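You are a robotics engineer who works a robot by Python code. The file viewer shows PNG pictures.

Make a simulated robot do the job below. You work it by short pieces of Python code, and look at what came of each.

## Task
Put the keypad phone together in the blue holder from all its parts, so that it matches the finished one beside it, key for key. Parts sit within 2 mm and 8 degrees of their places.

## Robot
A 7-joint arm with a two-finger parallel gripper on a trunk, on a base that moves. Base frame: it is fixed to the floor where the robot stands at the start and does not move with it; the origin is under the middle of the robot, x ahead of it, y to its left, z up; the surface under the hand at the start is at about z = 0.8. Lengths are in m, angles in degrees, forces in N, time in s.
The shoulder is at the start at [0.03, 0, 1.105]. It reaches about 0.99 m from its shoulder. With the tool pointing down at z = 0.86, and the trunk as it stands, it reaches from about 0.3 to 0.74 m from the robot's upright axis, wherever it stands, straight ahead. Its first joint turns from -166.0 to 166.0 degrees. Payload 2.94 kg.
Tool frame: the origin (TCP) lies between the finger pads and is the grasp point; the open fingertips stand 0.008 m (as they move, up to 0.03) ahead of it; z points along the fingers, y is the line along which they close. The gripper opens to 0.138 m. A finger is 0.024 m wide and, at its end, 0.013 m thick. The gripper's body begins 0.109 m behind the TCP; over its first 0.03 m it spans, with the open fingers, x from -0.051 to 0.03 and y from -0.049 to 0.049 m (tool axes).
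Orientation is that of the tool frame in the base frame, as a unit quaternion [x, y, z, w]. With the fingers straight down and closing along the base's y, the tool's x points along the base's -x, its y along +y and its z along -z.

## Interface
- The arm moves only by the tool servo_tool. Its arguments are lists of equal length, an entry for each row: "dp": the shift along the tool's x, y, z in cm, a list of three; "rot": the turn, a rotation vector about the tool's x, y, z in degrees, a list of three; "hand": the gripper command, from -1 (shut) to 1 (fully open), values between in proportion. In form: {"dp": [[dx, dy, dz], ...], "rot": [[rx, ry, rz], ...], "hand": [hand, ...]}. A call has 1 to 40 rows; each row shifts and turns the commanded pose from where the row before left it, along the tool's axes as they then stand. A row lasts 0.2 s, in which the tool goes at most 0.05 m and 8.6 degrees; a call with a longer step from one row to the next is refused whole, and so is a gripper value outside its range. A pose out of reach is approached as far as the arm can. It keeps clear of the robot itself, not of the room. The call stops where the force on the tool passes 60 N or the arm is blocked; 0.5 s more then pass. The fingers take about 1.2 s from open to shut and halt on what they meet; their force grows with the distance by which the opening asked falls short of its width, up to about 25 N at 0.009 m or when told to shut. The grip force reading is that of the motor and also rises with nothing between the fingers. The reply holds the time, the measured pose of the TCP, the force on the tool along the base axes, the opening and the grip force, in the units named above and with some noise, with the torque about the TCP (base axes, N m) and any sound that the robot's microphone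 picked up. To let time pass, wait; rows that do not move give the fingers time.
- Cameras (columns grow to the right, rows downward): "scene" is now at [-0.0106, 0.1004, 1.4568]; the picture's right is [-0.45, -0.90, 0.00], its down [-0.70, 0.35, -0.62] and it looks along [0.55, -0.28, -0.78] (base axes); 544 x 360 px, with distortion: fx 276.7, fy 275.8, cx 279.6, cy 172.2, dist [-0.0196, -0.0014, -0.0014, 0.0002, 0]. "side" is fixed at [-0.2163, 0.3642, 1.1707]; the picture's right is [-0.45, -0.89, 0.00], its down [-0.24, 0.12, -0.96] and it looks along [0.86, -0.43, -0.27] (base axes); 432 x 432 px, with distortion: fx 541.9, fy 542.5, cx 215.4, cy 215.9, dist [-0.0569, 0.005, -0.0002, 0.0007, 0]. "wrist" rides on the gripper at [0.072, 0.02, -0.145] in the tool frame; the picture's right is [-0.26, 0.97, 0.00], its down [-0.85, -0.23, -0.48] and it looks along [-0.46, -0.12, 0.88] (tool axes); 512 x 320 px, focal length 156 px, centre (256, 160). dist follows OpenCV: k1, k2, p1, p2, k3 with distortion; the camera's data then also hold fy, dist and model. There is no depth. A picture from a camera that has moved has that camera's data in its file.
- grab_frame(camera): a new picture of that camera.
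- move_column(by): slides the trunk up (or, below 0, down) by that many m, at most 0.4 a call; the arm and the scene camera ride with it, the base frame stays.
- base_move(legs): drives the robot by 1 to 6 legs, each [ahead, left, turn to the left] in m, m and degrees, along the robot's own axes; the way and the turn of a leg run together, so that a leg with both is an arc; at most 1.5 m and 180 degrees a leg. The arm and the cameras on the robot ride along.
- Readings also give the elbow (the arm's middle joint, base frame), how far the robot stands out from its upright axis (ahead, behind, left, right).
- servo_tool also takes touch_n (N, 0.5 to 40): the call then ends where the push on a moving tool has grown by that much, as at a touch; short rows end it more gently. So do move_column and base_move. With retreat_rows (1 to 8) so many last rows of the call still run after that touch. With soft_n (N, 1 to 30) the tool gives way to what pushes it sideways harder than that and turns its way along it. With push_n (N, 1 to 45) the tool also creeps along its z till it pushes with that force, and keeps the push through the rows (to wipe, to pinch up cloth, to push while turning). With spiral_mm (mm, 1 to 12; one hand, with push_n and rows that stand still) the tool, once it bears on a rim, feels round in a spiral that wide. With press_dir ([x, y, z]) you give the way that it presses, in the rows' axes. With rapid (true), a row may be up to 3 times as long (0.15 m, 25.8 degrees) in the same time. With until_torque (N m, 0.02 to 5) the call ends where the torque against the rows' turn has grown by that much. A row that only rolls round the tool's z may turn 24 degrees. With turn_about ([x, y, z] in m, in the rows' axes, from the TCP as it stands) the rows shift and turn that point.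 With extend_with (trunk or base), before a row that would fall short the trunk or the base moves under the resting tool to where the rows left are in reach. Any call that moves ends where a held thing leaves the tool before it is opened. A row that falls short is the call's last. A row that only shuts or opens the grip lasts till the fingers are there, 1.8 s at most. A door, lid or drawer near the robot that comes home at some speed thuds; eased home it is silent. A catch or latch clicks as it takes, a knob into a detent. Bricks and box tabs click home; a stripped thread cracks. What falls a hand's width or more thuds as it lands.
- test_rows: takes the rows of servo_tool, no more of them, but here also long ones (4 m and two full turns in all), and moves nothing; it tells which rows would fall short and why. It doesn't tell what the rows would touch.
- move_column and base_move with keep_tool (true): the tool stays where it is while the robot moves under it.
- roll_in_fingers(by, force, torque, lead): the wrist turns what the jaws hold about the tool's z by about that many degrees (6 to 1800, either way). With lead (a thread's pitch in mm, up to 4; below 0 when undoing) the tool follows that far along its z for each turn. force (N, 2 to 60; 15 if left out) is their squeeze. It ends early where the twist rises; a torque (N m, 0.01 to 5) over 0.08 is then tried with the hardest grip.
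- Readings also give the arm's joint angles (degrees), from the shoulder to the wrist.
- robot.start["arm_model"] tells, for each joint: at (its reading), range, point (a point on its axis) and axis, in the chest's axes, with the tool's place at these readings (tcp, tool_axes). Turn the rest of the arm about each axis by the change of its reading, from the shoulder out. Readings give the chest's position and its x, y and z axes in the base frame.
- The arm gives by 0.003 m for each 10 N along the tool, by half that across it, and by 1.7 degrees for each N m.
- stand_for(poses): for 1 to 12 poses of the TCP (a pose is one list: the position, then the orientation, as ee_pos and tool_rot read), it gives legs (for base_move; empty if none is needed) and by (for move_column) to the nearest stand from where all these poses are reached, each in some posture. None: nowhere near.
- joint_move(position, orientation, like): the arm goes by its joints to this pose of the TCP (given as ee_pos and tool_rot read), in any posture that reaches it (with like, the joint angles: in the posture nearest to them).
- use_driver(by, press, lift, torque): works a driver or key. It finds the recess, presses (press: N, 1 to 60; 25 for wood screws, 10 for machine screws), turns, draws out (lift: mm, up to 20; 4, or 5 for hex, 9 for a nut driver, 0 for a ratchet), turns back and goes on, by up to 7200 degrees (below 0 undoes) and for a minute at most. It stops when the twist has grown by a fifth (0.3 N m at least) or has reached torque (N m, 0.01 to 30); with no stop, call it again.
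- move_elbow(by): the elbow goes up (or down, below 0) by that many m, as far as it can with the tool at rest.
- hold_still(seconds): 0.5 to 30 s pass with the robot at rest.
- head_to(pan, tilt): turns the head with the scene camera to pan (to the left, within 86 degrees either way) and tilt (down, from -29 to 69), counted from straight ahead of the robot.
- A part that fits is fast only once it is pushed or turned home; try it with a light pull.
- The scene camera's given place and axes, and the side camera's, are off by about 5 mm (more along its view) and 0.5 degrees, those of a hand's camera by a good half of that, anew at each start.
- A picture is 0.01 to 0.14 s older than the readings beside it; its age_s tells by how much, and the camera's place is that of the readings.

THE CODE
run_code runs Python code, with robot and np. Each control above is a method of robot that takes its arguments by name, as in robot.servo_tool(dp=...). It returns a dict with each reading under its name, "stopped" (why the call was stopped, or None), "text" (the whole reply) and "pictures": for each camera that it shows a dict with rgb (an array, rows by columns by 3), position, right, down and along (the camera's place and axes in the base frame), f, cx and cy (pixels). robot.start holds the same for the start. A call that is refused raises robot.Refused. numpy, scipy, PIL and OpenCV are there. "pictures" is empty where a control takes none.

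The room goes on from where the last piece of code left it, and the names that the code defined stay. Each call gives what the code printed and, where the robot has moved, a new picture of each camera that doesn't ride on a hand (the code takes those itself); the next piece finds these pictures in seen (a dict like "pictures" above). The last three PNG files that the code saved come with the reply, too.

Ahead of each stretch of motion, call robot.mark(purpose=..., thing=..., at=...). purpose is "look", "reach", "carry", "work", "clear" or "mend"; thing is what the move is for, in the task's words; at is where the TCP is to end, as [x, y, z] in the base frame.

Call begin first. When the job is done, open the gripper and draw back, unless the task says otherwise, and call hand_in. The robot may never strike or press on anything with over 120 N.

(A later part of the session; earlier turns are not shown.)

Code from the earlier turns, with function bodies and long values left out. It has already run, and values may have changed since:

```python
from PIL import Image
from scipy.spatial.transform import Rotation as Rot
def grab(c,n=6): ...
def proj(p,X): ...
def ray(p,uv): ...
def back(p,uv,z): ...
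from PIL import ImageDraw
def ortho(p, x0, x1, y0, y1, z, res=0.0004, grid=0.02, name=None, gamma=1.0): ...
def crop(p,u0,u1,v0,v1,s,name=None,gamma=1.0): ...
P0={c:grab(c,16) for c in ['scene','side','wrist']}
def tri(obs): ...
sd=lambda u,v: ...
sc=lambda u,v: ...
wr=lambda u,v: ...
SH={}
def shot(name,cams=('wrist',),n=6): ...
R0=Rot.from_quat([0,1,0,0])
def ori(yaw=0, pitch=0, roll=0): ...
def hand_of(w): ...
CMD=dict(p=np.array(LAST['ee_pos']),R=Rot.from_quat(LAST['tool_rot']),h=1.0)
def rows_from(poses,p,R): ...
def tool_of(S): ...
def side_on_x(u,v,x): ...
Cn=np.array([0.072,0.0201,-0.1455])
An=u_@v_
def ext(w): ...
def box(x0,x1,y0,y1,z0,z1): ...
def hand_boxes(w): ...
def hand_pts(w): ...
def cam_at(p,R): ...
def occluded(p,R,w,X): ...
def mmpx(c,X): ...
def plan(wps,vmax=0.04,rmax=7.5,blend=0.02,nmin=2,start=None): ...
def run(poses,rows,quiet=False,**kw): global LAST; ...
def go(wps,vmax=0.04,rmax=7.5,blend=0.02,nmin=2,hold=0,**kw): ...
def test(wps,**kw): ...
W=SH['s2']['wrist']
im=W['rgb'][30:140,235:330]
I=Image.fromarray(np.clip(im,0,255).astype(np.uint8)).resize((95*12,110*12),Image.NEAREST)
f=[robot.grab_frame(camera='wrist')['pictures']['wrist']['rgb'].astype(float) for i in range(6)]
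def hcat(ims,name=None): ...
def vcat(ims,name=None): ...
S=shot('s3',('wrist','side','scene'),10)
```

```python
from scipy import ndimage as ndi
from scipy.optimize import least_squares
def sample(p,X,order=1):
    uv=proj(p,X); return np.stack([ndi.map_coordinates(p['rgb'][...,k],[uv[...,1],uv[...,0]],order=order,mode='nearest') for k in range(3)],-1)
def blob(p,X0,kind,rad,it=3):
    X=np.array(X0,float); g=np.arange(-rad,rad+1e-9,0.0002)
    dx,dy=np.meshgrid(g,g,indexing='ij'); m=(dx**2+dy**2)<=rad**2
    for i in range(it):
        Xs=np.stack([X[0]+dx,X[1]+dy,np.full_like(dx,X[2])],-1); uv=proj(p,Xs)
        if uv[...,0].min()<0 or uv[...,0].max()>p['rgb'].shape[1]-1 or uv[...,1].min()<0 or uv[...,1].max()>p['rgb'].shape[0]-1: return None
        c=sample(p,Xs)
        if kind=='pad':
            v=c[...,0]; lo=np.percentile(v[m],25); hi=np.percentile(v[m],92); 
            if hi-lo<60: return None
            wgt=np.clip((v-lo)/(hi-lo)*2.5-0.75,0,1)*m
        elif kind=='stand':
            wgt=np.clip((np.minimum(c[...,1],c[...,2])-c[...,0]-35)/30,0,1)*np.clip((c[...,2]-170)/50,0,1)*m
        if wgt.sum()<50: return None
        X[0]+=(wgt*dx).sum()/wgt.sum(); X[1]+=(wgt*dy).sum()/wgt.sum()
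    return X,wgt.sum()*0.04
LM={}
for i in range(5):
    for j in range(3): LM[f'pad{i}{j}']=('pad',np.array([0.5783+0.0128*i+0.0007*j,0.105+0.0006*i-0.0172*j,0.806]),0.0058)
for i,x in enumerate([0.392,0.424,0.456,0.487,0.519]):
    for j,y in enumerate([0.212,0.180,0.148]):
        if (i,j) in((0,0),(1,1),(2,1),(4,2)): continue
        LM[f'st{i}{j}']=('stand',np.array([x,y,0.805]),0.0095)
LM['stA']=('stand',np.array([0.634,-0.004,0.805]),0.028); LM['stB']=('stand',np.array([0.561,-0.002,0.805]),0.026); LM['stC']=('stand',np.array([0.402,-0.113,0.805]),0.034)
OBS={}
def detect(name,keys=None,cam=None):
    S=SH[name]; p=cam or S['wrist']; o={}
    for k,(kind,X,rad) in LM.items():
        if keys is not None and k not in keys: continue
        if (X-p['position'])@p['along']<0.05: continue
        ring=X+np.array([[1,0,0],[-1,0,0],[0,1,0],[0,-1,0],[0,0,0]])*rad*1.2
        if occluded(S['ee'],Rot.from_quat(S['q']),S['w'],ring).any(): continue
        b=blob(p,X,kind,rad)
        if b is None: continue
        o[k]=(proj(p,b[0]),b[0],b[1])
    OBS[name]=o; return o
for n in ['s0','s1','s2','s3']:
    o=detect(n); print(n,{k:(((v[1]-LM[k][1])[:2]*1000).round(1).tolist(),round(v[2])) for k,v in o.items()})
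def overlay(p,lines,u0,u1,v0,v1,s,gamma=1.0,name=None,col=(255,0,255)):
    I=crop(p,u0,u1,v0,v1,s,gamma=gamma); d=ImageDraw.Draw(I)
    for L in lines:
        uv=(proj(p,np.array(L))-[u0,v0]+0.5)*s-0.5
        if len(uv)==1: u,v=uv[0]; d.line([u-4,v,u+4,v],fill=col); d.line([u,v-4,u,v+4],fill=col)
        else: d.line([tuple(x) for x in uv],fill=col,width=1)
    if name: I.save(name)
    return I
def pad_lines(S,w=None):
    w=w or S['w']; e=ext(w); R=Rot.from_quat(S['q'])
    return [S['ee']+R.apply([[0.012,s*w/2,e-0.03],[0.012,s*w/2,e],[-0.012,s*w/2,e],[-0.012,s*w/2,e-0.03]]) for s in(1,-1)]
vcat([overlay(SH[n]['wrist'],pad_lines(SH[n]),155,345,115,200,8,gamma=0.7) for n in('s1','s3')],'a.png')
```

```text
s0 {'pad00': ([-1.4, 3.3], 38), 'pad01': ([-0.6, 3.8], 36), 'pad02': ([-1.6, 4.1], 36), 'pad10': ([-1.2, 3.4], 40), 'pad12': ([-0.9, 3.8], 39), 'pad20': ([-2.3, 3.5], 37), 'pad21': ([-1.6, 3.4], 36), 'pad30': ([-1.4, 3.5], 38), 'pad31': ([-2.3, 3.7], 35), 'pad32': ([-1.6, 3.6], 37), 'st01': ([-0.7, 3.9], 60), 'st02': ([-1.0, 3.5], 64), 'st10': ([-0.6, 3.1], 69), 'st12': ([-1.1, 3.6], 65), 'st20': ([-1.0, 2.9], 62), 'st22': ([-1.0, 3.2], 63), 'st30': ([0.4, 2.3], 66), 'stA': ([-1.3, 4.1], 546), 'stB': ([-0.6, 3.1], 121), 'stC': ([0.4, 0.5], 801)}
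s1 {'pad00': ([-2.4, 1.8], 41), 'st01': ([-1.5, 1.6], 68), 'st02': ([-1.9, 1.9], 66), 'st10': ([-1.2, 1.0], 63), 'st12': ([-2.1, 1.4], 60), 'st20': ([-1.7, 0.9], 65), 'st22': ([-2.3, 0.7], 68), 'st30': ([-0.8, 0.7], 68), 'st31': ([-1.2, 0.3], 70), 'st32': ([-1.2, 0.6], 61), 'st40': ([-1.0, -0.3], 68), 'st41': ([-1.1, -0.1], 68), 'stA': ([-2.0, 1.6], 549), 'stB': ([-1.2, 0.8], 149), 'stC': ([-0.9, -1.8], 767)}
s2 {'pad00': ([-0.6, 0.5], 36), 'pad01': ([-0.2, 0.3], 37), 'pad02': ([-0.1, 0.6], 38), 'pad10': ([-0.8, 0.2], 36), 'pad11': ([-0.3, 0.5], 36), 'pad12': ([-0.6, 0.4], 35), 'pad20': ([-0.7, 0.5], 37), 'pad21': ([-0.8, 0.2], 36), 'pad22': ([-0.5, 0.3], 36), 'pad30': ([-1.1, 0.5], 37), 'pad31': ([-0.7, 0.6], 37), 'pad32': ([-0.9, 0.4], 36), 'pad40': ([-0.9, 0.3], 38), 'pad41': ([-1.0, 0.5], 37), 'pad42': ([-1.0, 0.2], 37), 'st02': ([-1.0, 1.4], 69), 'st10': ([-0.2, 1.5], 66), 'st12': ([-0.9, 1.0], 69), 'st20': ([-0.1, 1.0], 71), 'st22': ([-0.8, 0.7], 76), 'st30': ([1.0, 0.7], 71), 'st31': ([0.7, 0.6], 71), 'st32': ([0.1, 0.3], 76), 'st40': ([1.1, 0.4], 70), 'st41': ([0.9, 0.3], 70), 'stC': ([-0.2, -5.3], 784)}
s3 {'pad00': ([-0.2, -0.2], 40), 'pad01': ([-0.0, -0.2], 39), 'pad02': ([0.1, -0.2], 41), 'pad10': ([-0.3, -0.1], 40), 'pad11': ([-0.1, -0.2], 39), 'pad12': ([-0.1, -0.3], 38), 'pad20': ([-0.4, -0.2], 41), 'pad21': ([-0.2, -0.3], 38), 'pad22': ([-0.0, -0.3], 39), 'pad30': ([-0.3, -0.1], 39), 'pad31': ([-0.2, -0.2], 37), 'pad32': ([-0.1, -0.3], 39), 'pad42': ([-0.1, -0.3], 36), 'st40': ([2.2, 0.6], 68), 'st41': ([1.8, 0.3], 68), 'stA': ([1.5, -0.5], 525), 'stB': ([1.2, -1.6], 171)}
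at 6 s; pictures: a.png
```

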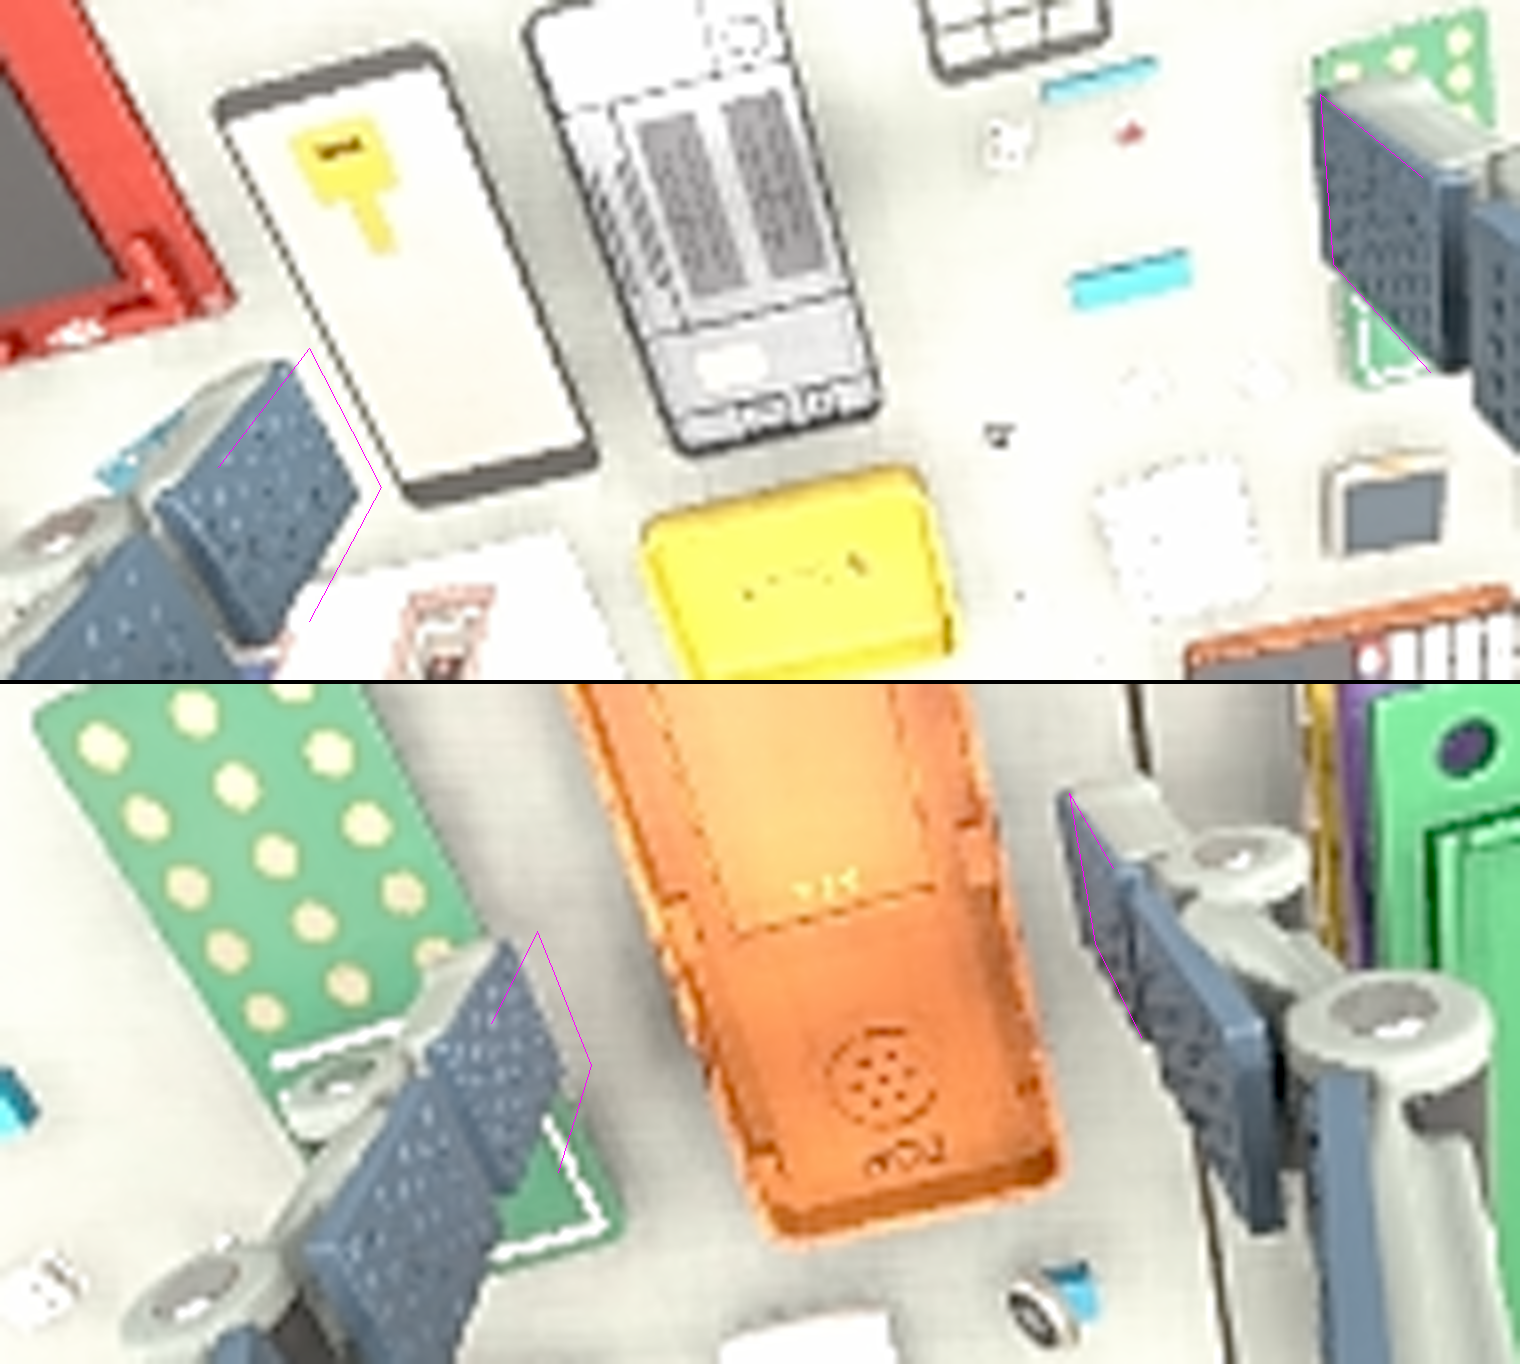

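```python
def px(u,v,u0,v0,s): return np.array([(u+0.5)/s-0.5+u0,(v+0.5)/s-0.5+v0])
FING=[(0.138,1,1,px(1315,92,155,115,8)),(0.138,1,-1,px(1325,258,155,115,8)),(0.138,-1,1,px(284,360,155,115,8)),(0.138,-1,-1,px(360,495,155,115,8)),
      (0.0803,1,1,px(1060,108,155,115,8)),(0.0803,1,-1,px(1085,256,155,115,8)),(0.0803,-1,1,px(508,254,155,115,8)),(0.0803,-1,-1,px(562,388,155,115,8))]
def tool_from_cam(c):
    A=np.array([c['right'],c['down'],c['along']]); R=Rot.from_matrix(A.T@An); return c['position']-R.apply(Cn),R
MOUNT=np.zeros(6); SHOTD={}; XTRA=np.zeros(3)
def cam_model(p,R,m,f=156.4):
    A=R.apply(Rot.from_rotvec(m[3:6]).apply(An)); return dict(position=p+R.apply(Cn+m[:3]),right=A[0],down=A[1],along=A[2],f=f,cx=255.5,cy=159.5)
def shot_pose(n,d=None):
    p,R=tool_from_cam(SH[n]['wrist'])
    if d is None: d=SHOTD.get(n,np.zeros(6))
    return p+d[:3],Rot.from_rotvec(d[3:])*R
def C(n):
    c=cam_model(*shot_pose(n),MOUNT); c['rgb']=SH[n]['wrist']['rgb']; return c
LMX={}
def BA(names,verbose=True):
    global MOUNT,XTRA
    keys=[k for k in LM if sum(k in OBS[n] for n in names)>=2]
    x0=np.r_[MOUNT,XTRA,np.concatenate([SHOTD.get(n,np.zeros(6)) for n in names]),np.concatenate([LMX.get(k,LM[k][1]) for k in keys])]
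    idx={n:[i for i,k in enumerate(keys) if k in OBS[n]] for n in names}; uv={n:np.array([OBS[n][keys[i]][0] for i in idx[n]]) for n in names}
    base={n:tool_from_cam(SH[n]['wrist']) for n in names}
    st=[i for i,k in enumerate(keys) if k.startswith('st')]; pd=[i for i,k in enumerate(keys) if k.startswith('pad')]
    def f(x,split=False):
        m=x[:6]; e=x[6:9]; D=x[9:9+6*len(names)].reshape(-1,6); X=x[9+6*len(names):].reshape(-1,3)
        r=[]; 
        for n,d in zip(names,D):
            if len(idx[n])==0: r.append(np.zeros(0)); continue
            p,R=base[n]; c=cam_model(p+d[:3],Rot.from_rotvec(d[3:])*R,m); r.append((proj(c,X[idx[n]])-uv[n]).ravel()/0.2)
        c=cam_model(np.zeros(3),Rot.identity(),m)
        rf=np.concatenate([(proj(c,np.array([sx*(0.012+e[2]),sy*(w/2+e[0]),ext(w)+e[1]]))-q)/0.5 for w,sy,sx,q in FING])
        if split: return r,rf
        pri=[m[:3]/0.003,m[3:]/np.radians(0.35),e/[0.0015,0.001,0.001],(D/[0.0003,0.0003,0.0003,0.0018,0.0018,0.0018]).ravel(),(X[st,2]-X[st,2].mean())/0.0001]
        if pd: pri.append((X[pd,2]-X[pd,2].mean())/0.0001)
        return np.concatenate(r+[rf]+pri)
    s=least_squares(f,x0,loss='soft_l1',f_scale=1.5,x_scale=1e-3)
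    x=s.x; MOUNT=x[:6]; XTRA=x[6:9]
    for i,n in enumerate(names): SHOTD[n]=x[9+6*i:15+6*i]
    for i,k in enumerate(keys): LMX[k]=x[9+6*len(names)+3*i:][:3]
    sd_=np.sqrt(np.diag(np.linalg.pinv(s.jac.T@s.jac)))
    r,rf=f(x,True)
    print('mount mm',(MOUNT[:3]*1000).round(2),'+-',(sd_[:3]*1000).round(2),'deg',np.degrees(MOUNT[3:]).round(2),'+-',np.degrees(sd_[3:6]).round(2),'gap/ext/halfw mm',(XTRA*1000).round(2))
    print('stand z',np.mean([LMX[keys[i]][2] for i in st]).round(5),'pad z',np.mean([LMX[keys[i]][2] for i in pd]).round(5) if pd else None,'finger res',(rf*0.5).round(1))
    if verbose:
        for n,ri in zip(names,r): print(n,len(ri)//2,'rms px',round(float(np.sqrt(np.mean(ri**2))*0.2),2) if len(ri) else None,(SHOTD[n][:3]*1000).round(2),np.degrees(SHOTD[n][3:]).round(2))
for n in OBS:
    for k in('stA','stB','stC'): OBS[n].pop(k,None)
BA(['s0','s1','s2','s3'])
for n in ['s2','s3']:
    p,R=tool_from_cam(SH[n]['wrist']); print(p-SH[n]['ee'],np.degrees((R*Rot.from_quat(SH[n]['q']).inv()).as_rotvec()))
```

```text
mount mm [0.86 1.62 0.39] +- [0.85 0.51 1.71] deg [-0.08 -0.11  0.39] +- [0.14 0.14 0.13] gap/ext/halfw mm [ 1.62 -0.05 -0.16]
stand z 0.80642 pad z 0.80911 finger res [-0.2  0.2  0.4  0.4  0.1 -0.  -0.2 -0.  -0.2 -0.1  0.1 -0.1 -0.1 -0.1  0.2 -0.4]
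s0 17 rms px 0.09 [-0.1  -0.25 -0.05] [-0.15  0.06 -0.03]
s1 12 rms px 0.09 [-0.01  0.04  0.06] [ 0.08  0.   -0.01]
s2 23 rms px 0.06 [0.65 0.61 0.02] [ 0.03 -0.14  0.02]
s3 15 rms px 0.04 [-0.33 -0.2  -0.03] [-0.01  0.03  0.02]
[-0.0013224  -0.0013956  -0.00161061] [0.05021836 0.13930858 0.03716261]
[-0.00090455 -0.00109325  0.00048335] [-0.02128307 -0.02720303 -0.06846059]
at 6 s; pictures: none, as the robot has not moved
```

```python
hcat([ortho(C(n),0.555,0.71,0.14,0.215,0.817,0.00014,grid=0.005*2,gamma=1.3) for n in ('s2','s3','s0')],'a.png')
hcat([ortho(C(n),0.37,0.55,0.025,0.13,0.816,0.00018,grid=0.01,gamma=0.8) for n in ('s2','s0','s1')],'b.png')
crop(P0['side'],132,240,283,360,14,'c.png',gamma=0.6)
for n in('s2','s3'): p,R=shot_pose(n); print(p,np.degrees((R*R0.inv()).as_rotvec()), C(n)['position'])
```

```text
[0.52022675 0.13311133 0.88000623] [-0.14410171  0.00248007 -0.17295094] [0.4474355  0.15541957 1.02506676]
[0.63066227 0.17520708 0.86235049] [-0.1467625   0.00247834 -0.74058287] [0.55809383 0.19824215 1.00740906]
at 6 s; pictures: a.png, b.png, c.png
```

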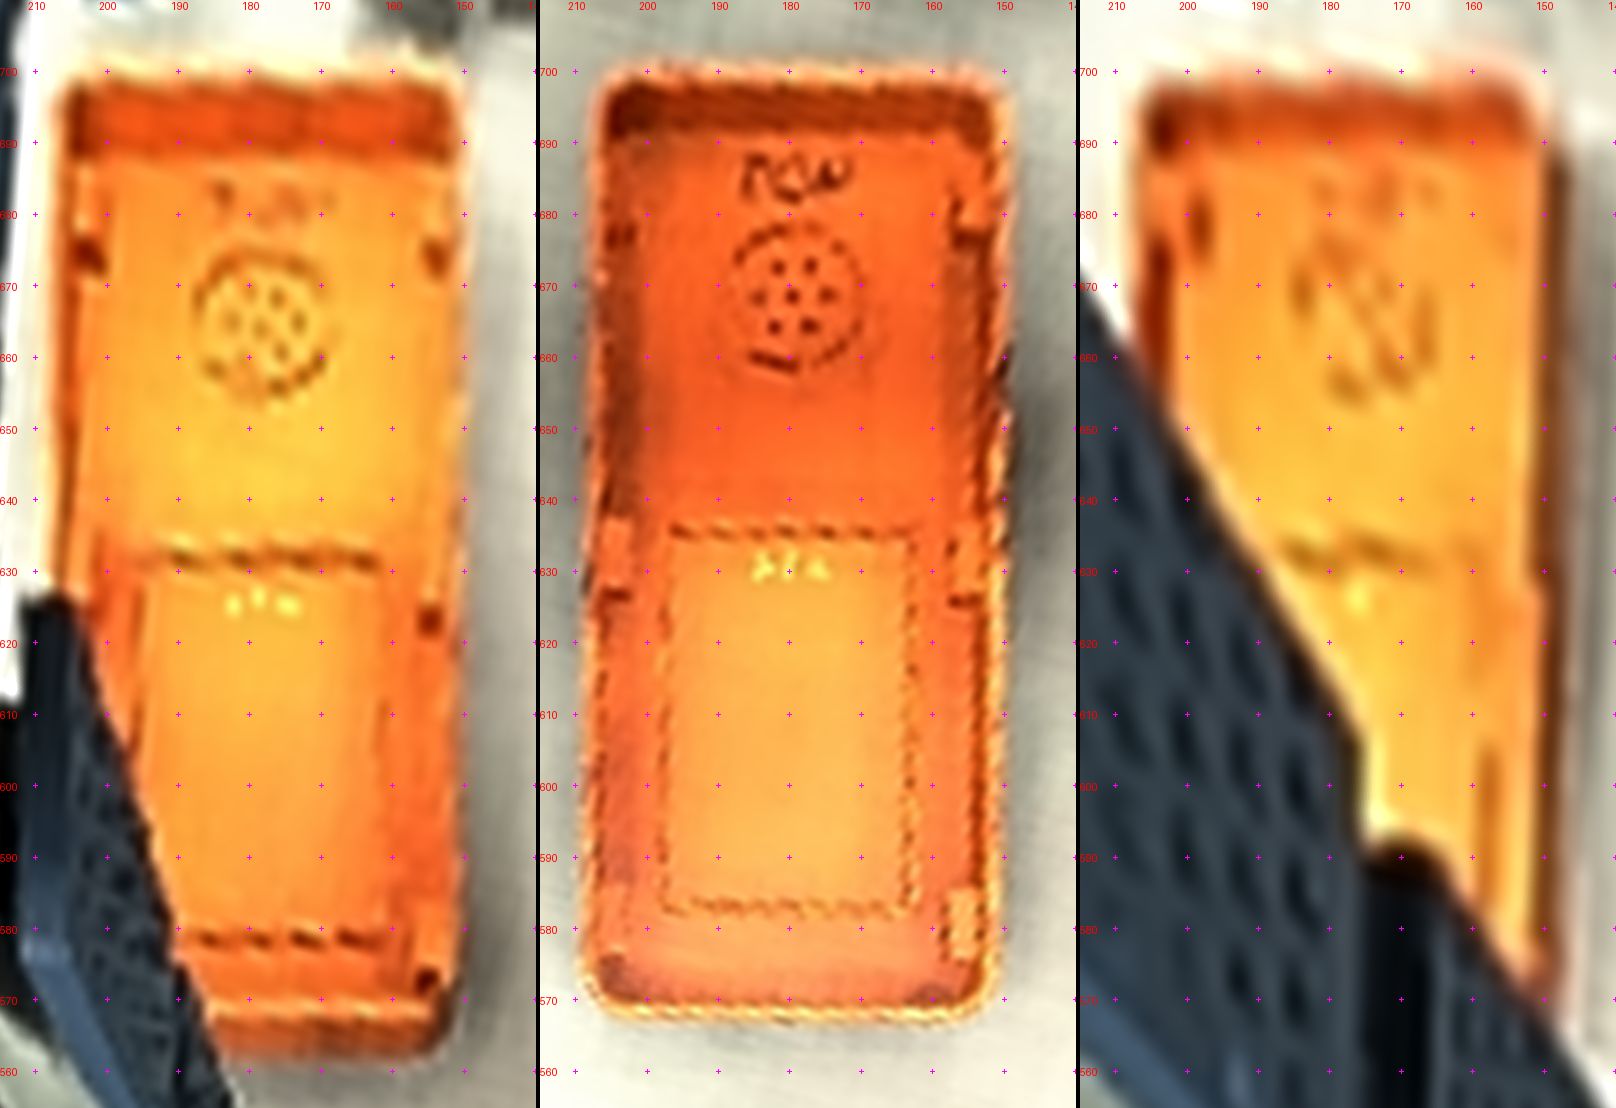

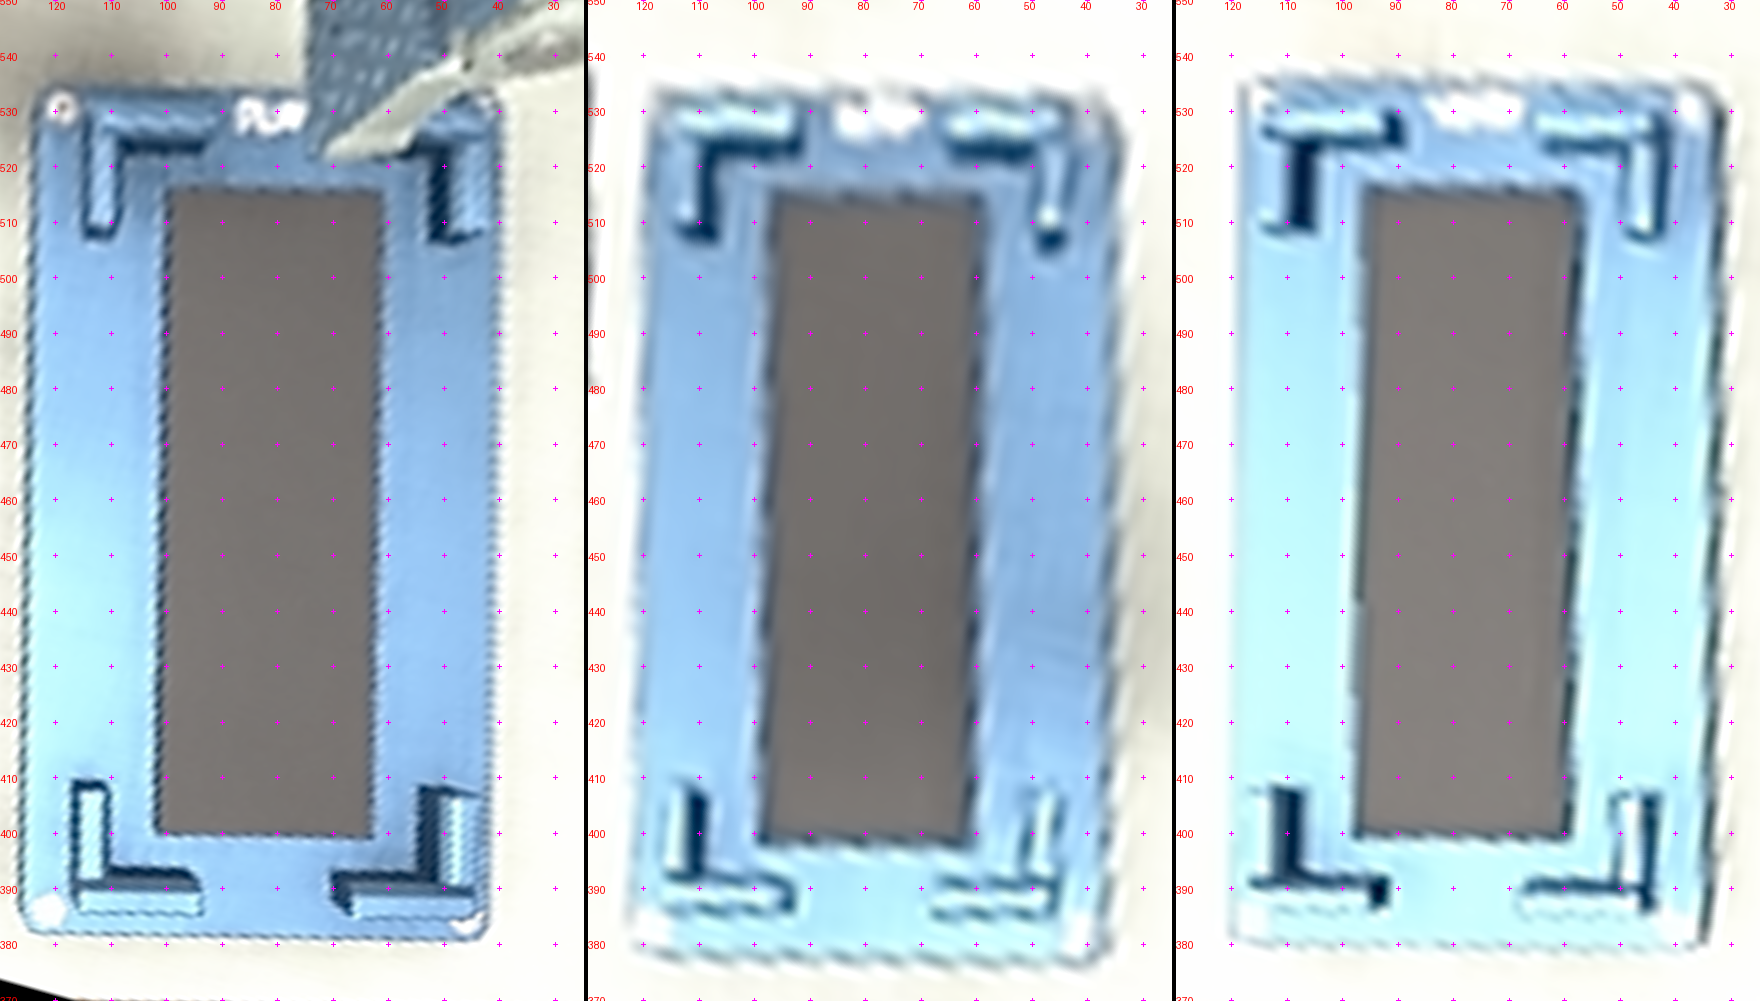

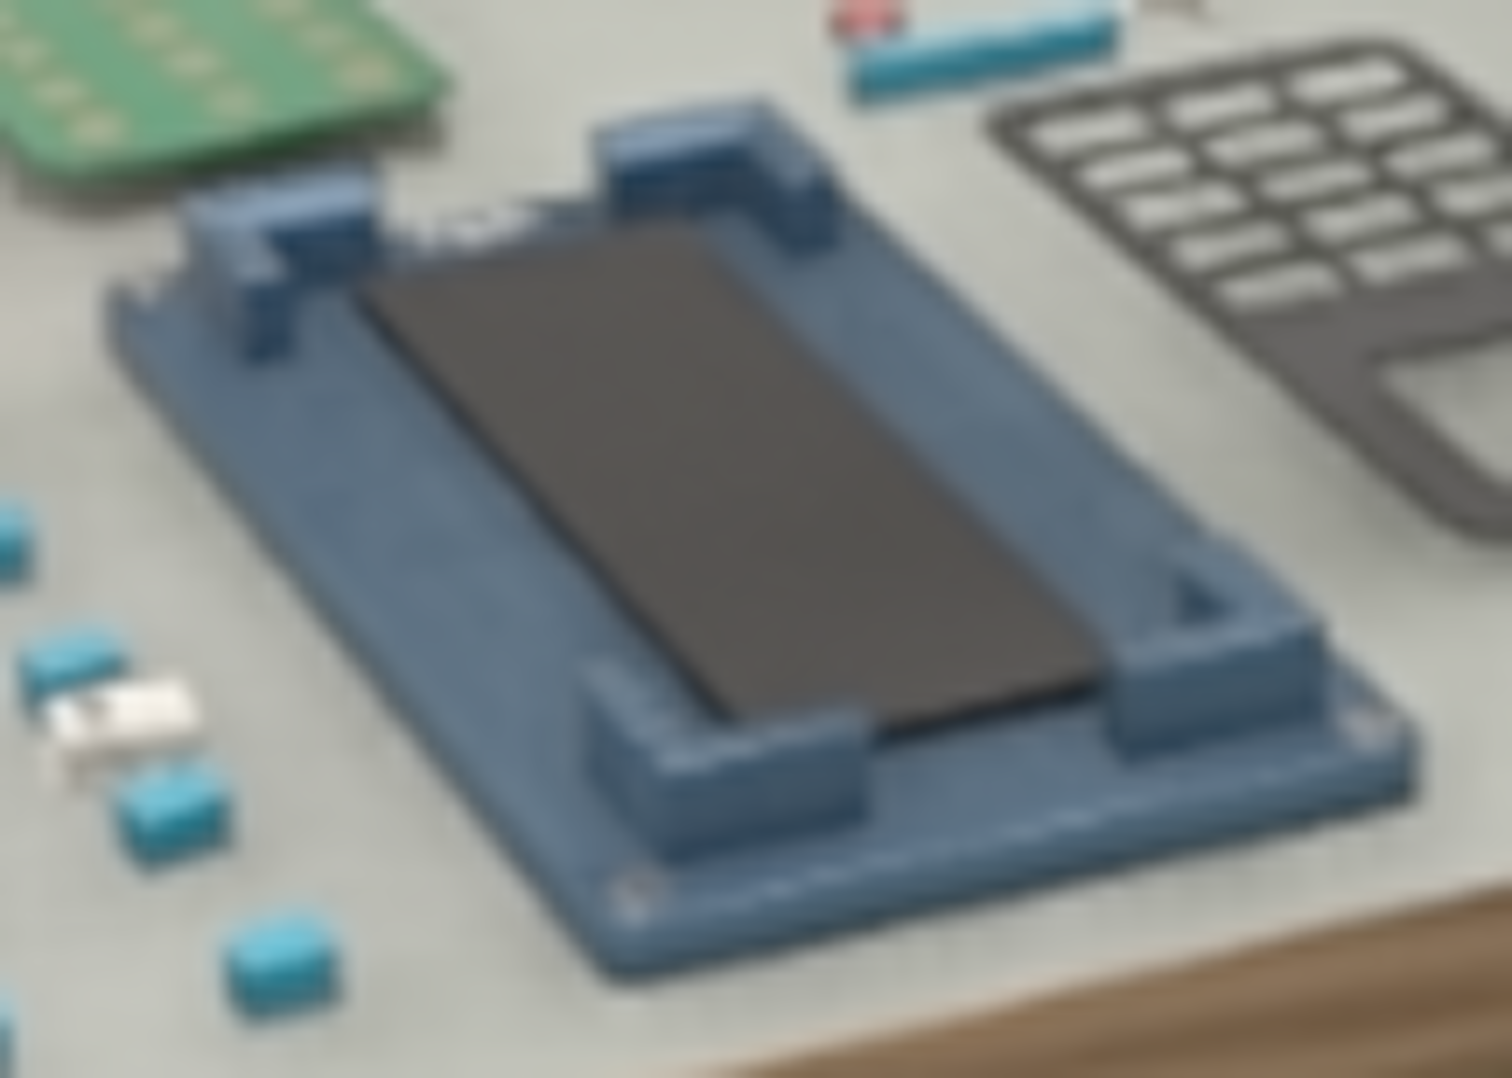

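```python
def R2(yaw): c,s=np.cos(np.radians(yaw)),np.sin(np.radians(yaw)); return np.array([[c,-s,0],[s,c,0],[0,0,1]])
def rect(cx,cy,z,yaw,L,W): return np.array([cx,cy,z])+np.array([[L/2,W/2,0],[L/2,-W/2,0],[-L/2,-W/2,0],[-L/2,W/2,0],[L/2,W/2,0]])@R2(yaw).T
SIDES={'F':(np.array([1.,0,0]),np.array([0,1.,0])),'N':(np.array([-1.,0,0]),np.array([0,1.,0])),'L':(np.array([0,1.,0]),np.array([1.,0,0])),'R':(np.array([0,-1.,0]),np.array([1.,0,0]))}
def rect_edges(n,par,fn,sides='FNLR',hw=0.003,margin=0.006,step=0.002,minc=15,cam=None,occ=True):
    """fn: rgb->signal that is HIGH inside. returns list of (side, ray origin, ray dir)"""
    cx,cy,z,yaw,L,W=par; c=cam or C(n); out=[]; Rm=R2(yaw); t=np.arange(-hw,hw+1e-9,0.0001)
    for s in sides:
        nr,tg=SIDES[s]; h=(L if s in'FN' else W)/2; l=(W if s in'FN' else L)/2-margin
        for a in np.linspace(-l,l,max(2,int(2*l/step)+1)):
            X=np.array([cx,cy,z])+(nr*(h+t[:,None,None])+tg*(a+np.linspace(-step/2,step/2,5))[None,:,None])@Rm.T
            if ((X-c['position'])@c['along']).min()<0.02: continue
            uv=proj(c,X)
            if uv[...,0].min()<1 or uv[...,0].max()>c['rgb'].shape[1]-2 or uv[...,1].min()<1 or uv[...,1].max()>c['rgb'].shape[0]-2: continue
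            if occ and cam is None and occluded(*shot_pose(n),SH[n]['w']+0.003,X[[0,len(t)//2,-1]][:,[0,-1]].reshape(-1,3)).any(): continue
            v=fn(sample(c,X)).mean(1); g=-ndi.gaussian_filter1d(v,5,order=1,mode='nearest'); i=np.argmax(g)
            if i<3 or i>len(t)-4 or g[i]*14<minc: continue
            wv=np.clip(g-0.5*g[i],0,None); lab,_=ndi.label(wv>0); wv=wv*(lab==lab[i]); tt=(wv*t).sum()/wv.sum()
            Xe=np.array([cx,cy,z])+(nr*(h+tt)+tg*a)@Rm.T
            out.append((s,c['position'],Xe-c['position']))
    return out
def fit_rect(names,par,fn,free='xyaLW',it=2,verbose=True,**kw):
    par=np.array(par,float); ix=['xyzaLW'.index(ch) for ch in free]
    for k in range(it):
        E=[]
        for n in names:
            kk=dict(kw)
            if isinstance(n,tuple): n,kk['sides']=n
            E+=rect_edges(n,par,fn,**kk)
        O=np.array([e[1] for e in E]); D=np.array([e[2] for e in E]); N=np.array([SIDES[e[0]][0] for e in E]); isL=np.array([e[0] in'FN' for e in E])
        def f(x):
            q=par.copy(); q[ix]=x; X=O+D*((q[2]-O[:,2])/D[:,2])[:,None]
            return ((((X-q[:3])@R2(q[3]))*N).sum(1)-np.where(isL,q[4],q[5])/2)*1000
        s=least_squares(f,par[ix],loss='cauchy',f_scale=0.3,x_scale=[1 if i==3 else 1e-3 for i in ix]); par[ix]=s.x
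    if verbose: print('rect',names,'c',(par[:3]*1000).round(2),'yaw',par[3].round(2),'LW',(par[4:]*1000).round(2),'n',{q:sum(e[0]==q for e in E) for q in 'FNLR'},'mad',np.median(np.abs(s.fun)).round(2))
    return par
dark=lambda c:-c[...,2]
HP=fit_rect(['s0','s1','s2','s3'],[0.4578,0.079,0.809,-0.9,0.119,0.040],dark,free='xyzaLW',it=3)
for n in['s0','s1','s2']: fit_rect([n],HP,dark)
orange=lambda c:c[...,0]-c[...,2]
SP=fit_rect(['s3'],[0.6337,0.1793,0.817,-0.5,0.133,0.058],orange,margin=0.008)
fit_rect([('s2','FL'),'s3',('s1','NL'),('s0','F')],SP,orange,free='xyzaLW',margin=0.008)
def show_rect(n,par,extra=(),pad=0.012,res=0.00015,gamma=1.0,z=None,cam=None,grid=0.01):
    cx,cy,z0,yaw,L,W=par; z=z0 if z is None else z; r=rect(*par); x0,y0=r[:,:2].min(0)-pad; x1,y1=r[:,:2].max(0)+pad
    c=cam or C(n); I=ortho(c,x0,x1,y0,y1,z,res,grid=grid,gamma=gamma); d=ImageDraw.Draw(I)
    for Ln in [r]+list(extra):
        X=back(c,proj(c,np.array(Ln)),z); d.line([((y1-q[1])/res,(x1-q[0])/res) for q in X],fill=(0,255,0),width=1)
    return I
hcat([show_rect('s2',[HP[0],HP[1],0.8155,HP[3],0.135,0.060],extra=[rect(HP[0],HP[1],HP[2]-0.001,HP[3],0.135,0.060)],gamma=0.8),show_rect('s3',SP)],'a.png')
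```

```text
rect ['s0', 's1', 's2', 's3'] c [458.31  79.77 810.52] yaw -1.04 LW [120.14  40.9 ] n {'F': 60, 'N': 45, 'L': 187, 'R': 193} mad 0.21
rect ['s0'] c [458.46  79.96 810.52] yaw -0.98 LW [120.09  40.38] n {'F': 15, 'N': 15, 'L': 55, 'R': 55} mad 0.29
rect ['s1'] c [458.28  79.5  810.52] yaw -1.01 LW [119.8   40.75] n {'F': 15, 'N': 15, 'L': 54, 'R': 54} mad 0.34
rect ['s2'] c [458.22  79.8  810.52] yaw -1.01 LW [120.26  40.91] n {'F': 15, 'N': 15, 'L': 55, 'R': 55} mad 0.07
rect ['s3'] c [633.75 179.36 817.  ] yaw -0.76 LW [133.26  58.47] n {'F': 18, 'N': 22, 'L': 51, 'R': 59} mad 0.12
rect [('s2', 'FL'), 's3', ('s1', 'NL'), ('s0', 'F')] c [633.59 179.39 817.22] yaw -0.77 LW [133.27  58.41] n {'F': 18, 'N': 44, 'L': 77, 'R': 59} mad 0.16
at 6 s; pictures: a.png
```

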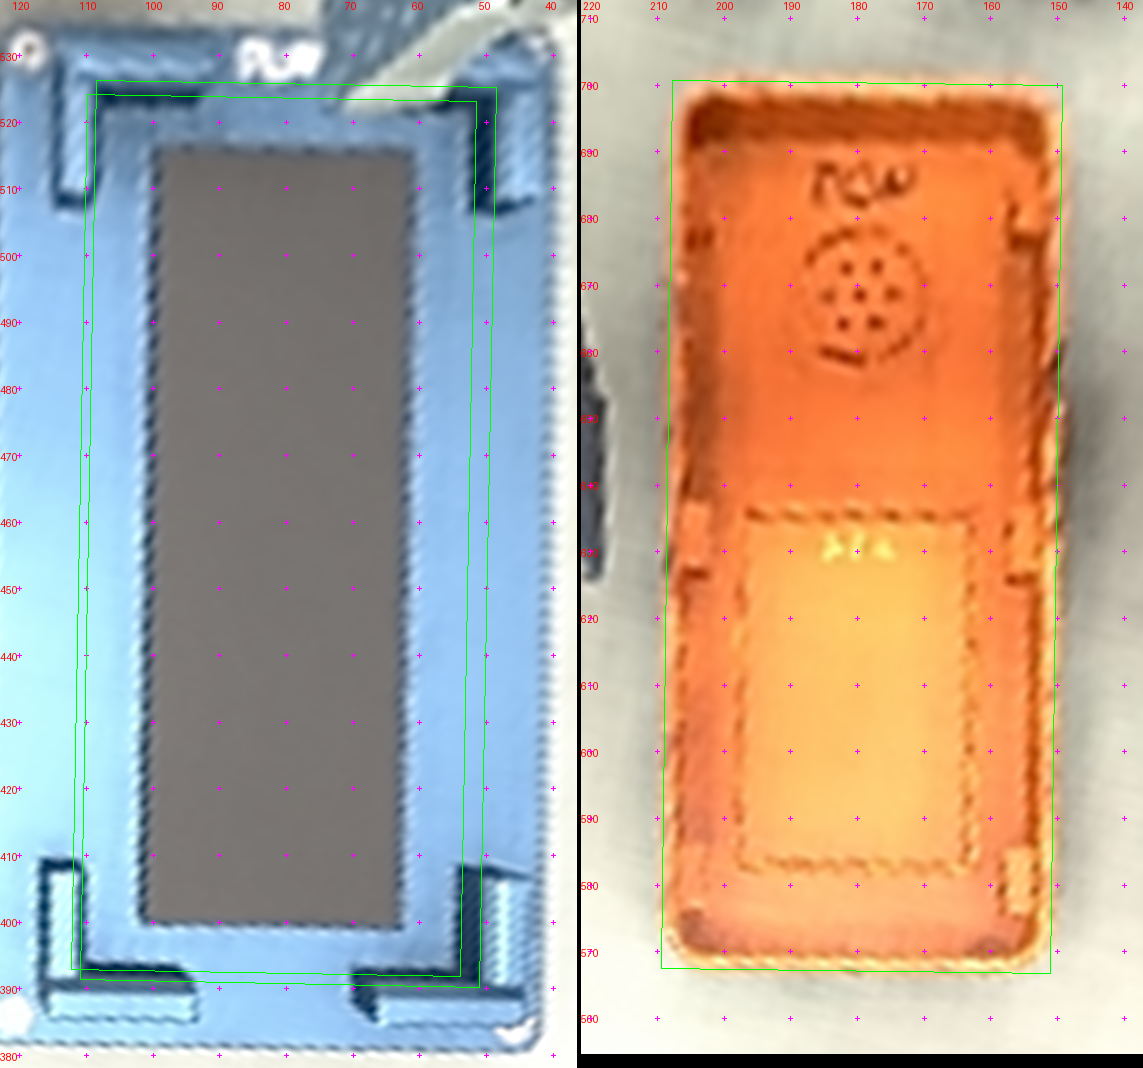

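```python
def sync(n):
    p,R=shot_pose(n); d=(p-CMD['p'])*1000; a=np.degrees((R*CMD['R'].inv()).as_rotvec()); CMD.update(p=p,R=R); print('sync',d.round(2),a.round(2))
def grip(w,rows=1,**kw):
    poses=[(CMD['p'],CMD['R'],hand_of(w))]*rows
    return run(poses,rows_from(poses,CMD['p'],CMD['R']),quiet=True,**kw)
sync('s3')
robot.mark(purpose='reach',thing='orange back shell',at=[0.6337,0.1794,0.839])
go([([0.6337,0.1794,0.839],ori(-0.77),hand_of(0.068))],vmax=0.012,nmin=4)
grip(0.049)
S=shot('s4',('wrist','side'),8)
o=detect('s4'); print(len(o))
hcat([overlay(C('s4'),pad_lines(S),190,330,70,200,7),crop(S['side'],40,150,225,320,8)],'a.png')
```

```text
sync [-0.34 -1.79  0.35] [-0.15  0.   -0.24]
t=7.6 rows=4 ee=[0.6341, 0.1793, 0.8404] err_mm=[ 0.4 -0.1  1.4] err_deg=[ 0.23 -0.12  0.08] F=[0.1, 0.0, -0.1] T=[0.02, 0.0, 0.0] w=0.0675 gf=0.0 stop=None joints allow a turn about the tool's z of: [180.0, -240.0]
   q [-22.5, 46.7, 5.7, 87.0, -5.6, 46.3, 31.0] chest [0.1004, -0.0705, 1.1044]
t=8.1 rows=1 ee=[0.6341, 0.1793, 0.8403] err_mm=[ 0.4 -0.1  1.3] err_deg=[ 0.23 -0.12  0.08] F=[1.2, -0.9, 0.3] T=[-0.04, 0.02, -0.01] w=0.0582 gf=21.4 stop=None mean force: [-0.16, 0.01, 0.24] joints allow a turn about the tool's z of: [180.0, -240.0]
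17
at 8 s; pictures: scene, side, a.png
```

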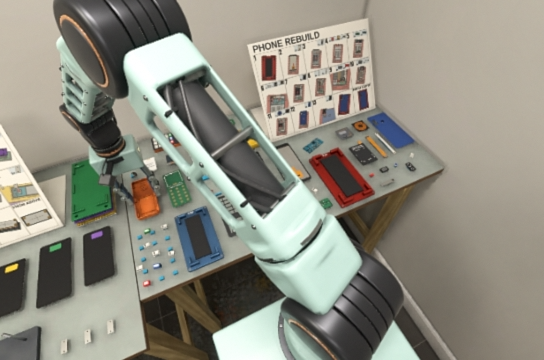

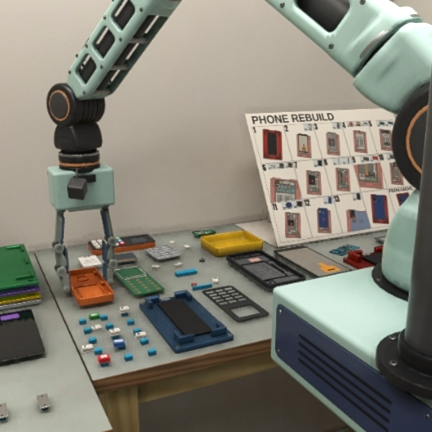

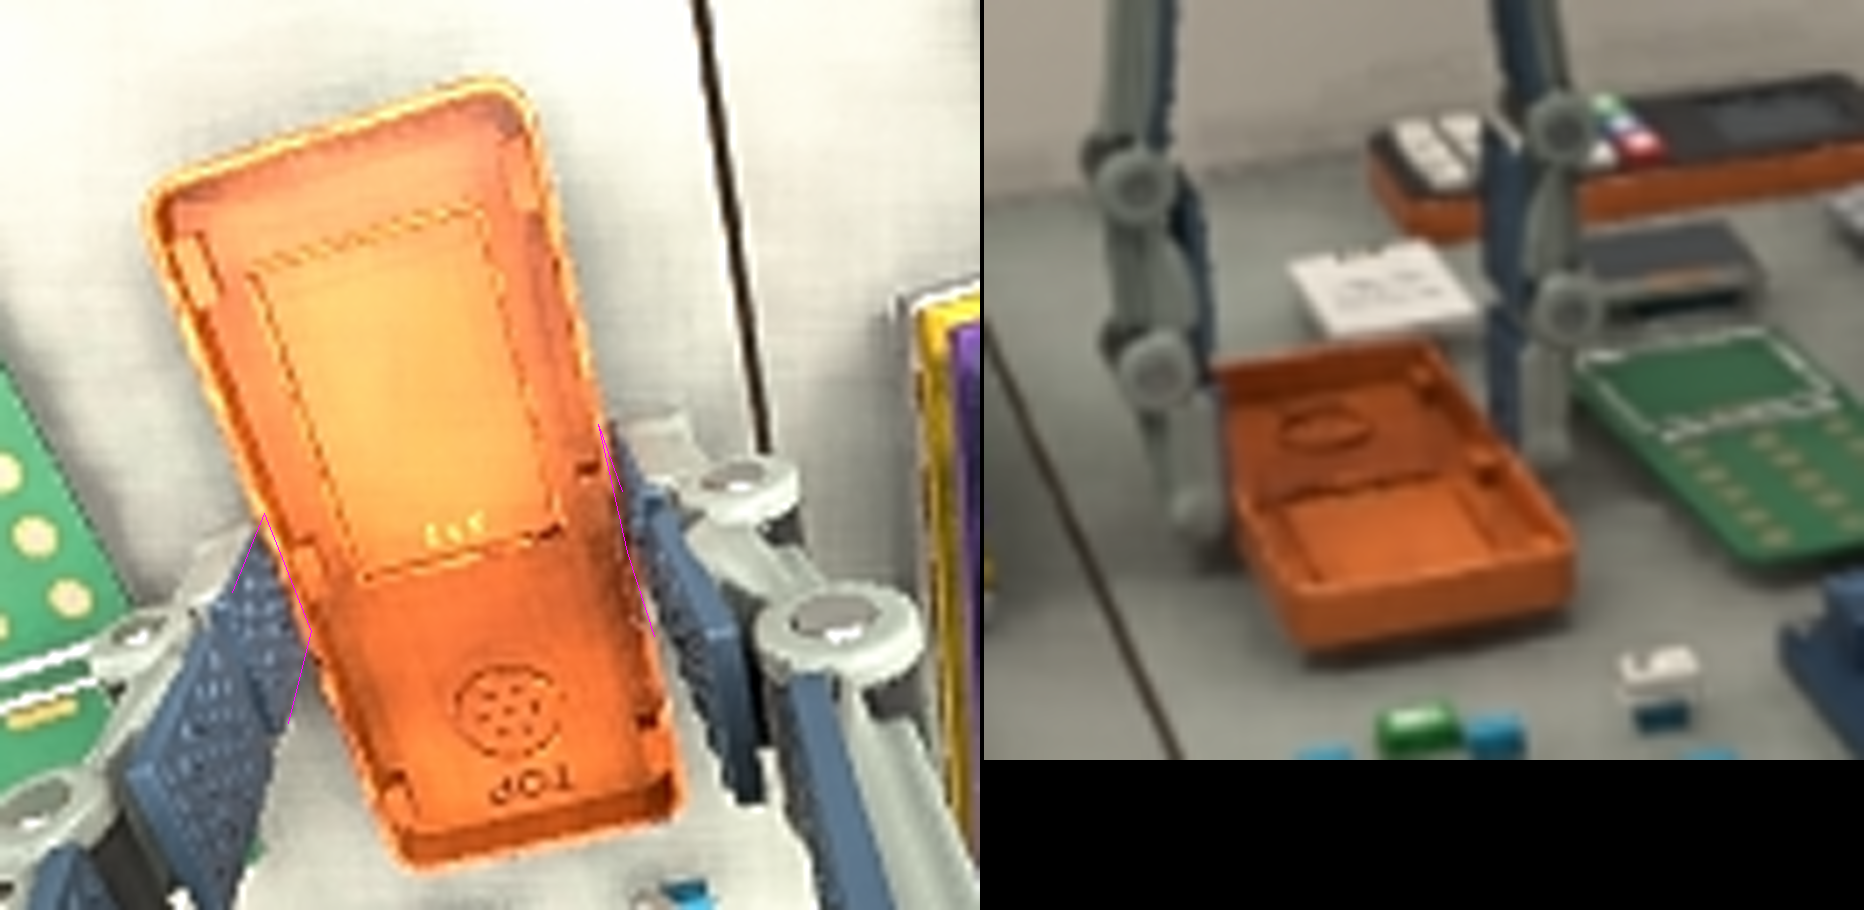

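```python
for k in('stA','stB','stC'): OBS['s4'].pop(k,None)
print(list(OBS['s4']))
BA(['s0','s1','s2','s3','s4'])
def report(n):
    p,R=shot_pose(n); p0,R0c=shot_pose(n,np.zeros(6)); Re=Rot.from_quat(SH[n]['q'])
    e=lambda R:np.degrees((R*R0.inv()).as_rotvec()).round(2)
    print(n,'vision',(p*1000).round(2),e(R),'| cam reading',(p0*1000).round(2),e(R0c),'| ee',(SH[n]['ee']*1000).round(1),e(Re))
for n in('s2','s3','s4'): report(n)
SP4=fit_rect(['s4'],SP,orange,margin=0.008); SP3=fit_rect(['s3'],SP,orange,margin=0.008)
HP=fit_rect(['s0','s1','s2','s3'],HP,dark,free='xyzaLW')
```

```text
['pad00', 'pad01', 'pad02', 'pad10', 'pad11', 'pad12', 'pad20', 'pad21', 'pad22', 'pad30', 'pad31', 'pad32', 'pad41', 'pad42', 'st41']
mount mm [0.99 1.43 0.35] +- [0.83 0.49 1.7 ] deg [-0.14 -0.15  0.36] +- [0.13 0.13 0.12] gap/ext/halfw mm [ 1.63 -0.06 -0.15]
stand z 0.80655 pad z 0.80915 finger res [-0.2  0.2  0.4  0.4  0.1 -0.  -0.2 -0.  -0.2 -0.1  0.1 -0.1 -0.1 -0.2  0.2 -0.4]
s0 17 rms px 0.09 [-0.1  -0.26 -0.06] [-0.16  0.07 -0.03]
s1 12 rms px 0.09 [-0.    0.04  0.05] [ 0.06  0.   -0.01]
s2 24 rms px 0.06 [0.66 0.77 0.07] [ 0.04 -0.15  0.02]
s3 15 rms px 0.04 [-0.27  0.03  0.07] [-0.    0.04  0.02]
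s4 15 rms px 0.05 [-0.04 -0.26 -0.14] [ 0.01 -0.02 -0.  ]
s2 vision [520.23 133.27 880.06] [-0.14 -0.01 -0.17] | cam reading [519.58 132.5  879.99] [-0.18  0.14 -0.19] | ee [520.9 133.9 881.6] [-0.23  0.   -0.23]
s3 vision [630.72 175.43 862.45] [-0.14  0.01 -0.73] | cam reading [631.   175.41 862.38] [-0.14 -0.03 -0.76] | ee [631.9 176.5 861.9] [-0.11  0.   -0.69]
s4 vision [634.39 179.69 839.01] [ 0.26 -0.13 -0.78] | cam reading [634.42 179.95 839.16] [ 0.25 -0.12 -0.78] | ee [634.1 179.3 840.3] [ 0.23 -0.11 -0.69]
rect ['s4'] c [634.12 179.65 817.  ] yaw -1.04 LW [133.67  58.33] n {'F': 21, 'N': 22, 'L': 26, 'R': 44} mad 0.13
rect ['s3'] c [633.88 179.6  817.  ] yaw -0.73 LW [133.4   58.51] n {'F': 18, 'N': 22, 'L': 51, 'R': 59} mad 0.13
rect ['s0', 's1', 's2', 's3'] c [458.38  79.92 810.51] yaw -1.01 LW [120.19  40.9 ] n {'F': 60, 'N': 45, 'L': 187, 'R': 193} mad 0.2
at 8 s; pictures: none, as the robot has not moved
```

```python
sync('s4')
robot.mark(purpose='carry',thing='orange back shell into the blue holder',at=[0.4586,0.080,0.8433])
go([([0.6335,0.179,0.872],None),([0.465,0.084,0.874],ori(-0.75)),([0.4586,0.080,0.8555],ori(-0.75))],vmax=0.035,blend=0.018)
S=shot('s5',('wrist','side'),8)
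o=detect('s5'); 
for k in('stA','stB','stC'): o.pop(k,None)
print(list(o))
def localize(n,verbose=True):
    o=OBS[n]; keys=[k for k in o if k in LMX]; p,R=tool_from_cam(SH[n]['wrist'])
    if not keys: SHOTD[n]=np.zeros(6); return
    X=np.array([LMX[k] for k in keys]); uv=np.array([o[k][0] for k in keys])
    def f(d): return np.r_[(proj(cam_model(p+d[:3],Rot.from_rotvec(d[3:])*R,MOUNT),X)-uv).ravel()/0.15,d/[0.0004,0.0004,0.0003,0.001,0.001,0.001]]
    s=least_squares(f,np.zeros(6),loss='cauchy',f_scale=1.5,x_scale=1e-3); SHOTD[n]=s.x
    if verbose: print('loc',n,len(keys),'med px',np.median(np.abs(s.fun[:-6])*0.15).round(2),(s.x[:3]*1000).round(2),np.degrees(s.x[3:]).round(2))
localize('s5'); report('s5')
p5,R5=shot_pose('s5'); z=0.817+p5[2]-shot_pose('s4')[0][2]
SP5=fit_rect(['s5'],[0.4583,0.08,z,-1.0,0.1334,0.0584],orange,margin=0.008)
hcat([crop(S['wrist'],190,370,40,200,6,gamma=1.5),crop(S['side'],130,245,260,365,7)],'a.png')
```

```text
sync [0.69 0.29 0.01] [ 0.26 -0.13 -0.01]
t=10.5 rows=10 ee=[0.4608, 0.0795, 0.8561] err_mm=[ 2.2 -0.5  0.6] err_deg=[-0.23  0.35  0.06] F=[0.8, -0.4, 0.7] T=[-0.04, -0.01, -0.01] w=0.0582 gf=21.3 stop=None joints allow a turn about the tool's z of: [210.0, -260.0]
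   q [-19.5, 23.1, 5.6, 129.6, -5.0, 27.9, 29.8] chest [0.1006, -0.0703, 1.1044]
['pad01', 'pad02', 'pad11', 'pad12', 'pad21', 'pad22', 'st01', 'st02', 'st10', 'st12', 'st20', 'st22', 'st30', 'st31', 'st40']
loc s5 15 med px 0.05 [ 0.11 -0.57 -0.62] [-0.04 -0.02  0.09]
s5 vision [459.58  79.34 855.24] [-0.26  0.39 -0.67] | cam reading [459.47  79.9  855.86] [-0.22  0.42 -0.75] | ee [460.8  79.5 856.1] [-0.23  0.34 -0.69]
rect ['s5'] c [458.53  79.07 833.23] yaw -0.7 LW [133.26  58.93] n {'F': 20, 'N': 22, 'L': 23, 'R': 45} mad 0.1
at 10 s; pictures: scene, side, a.png
```

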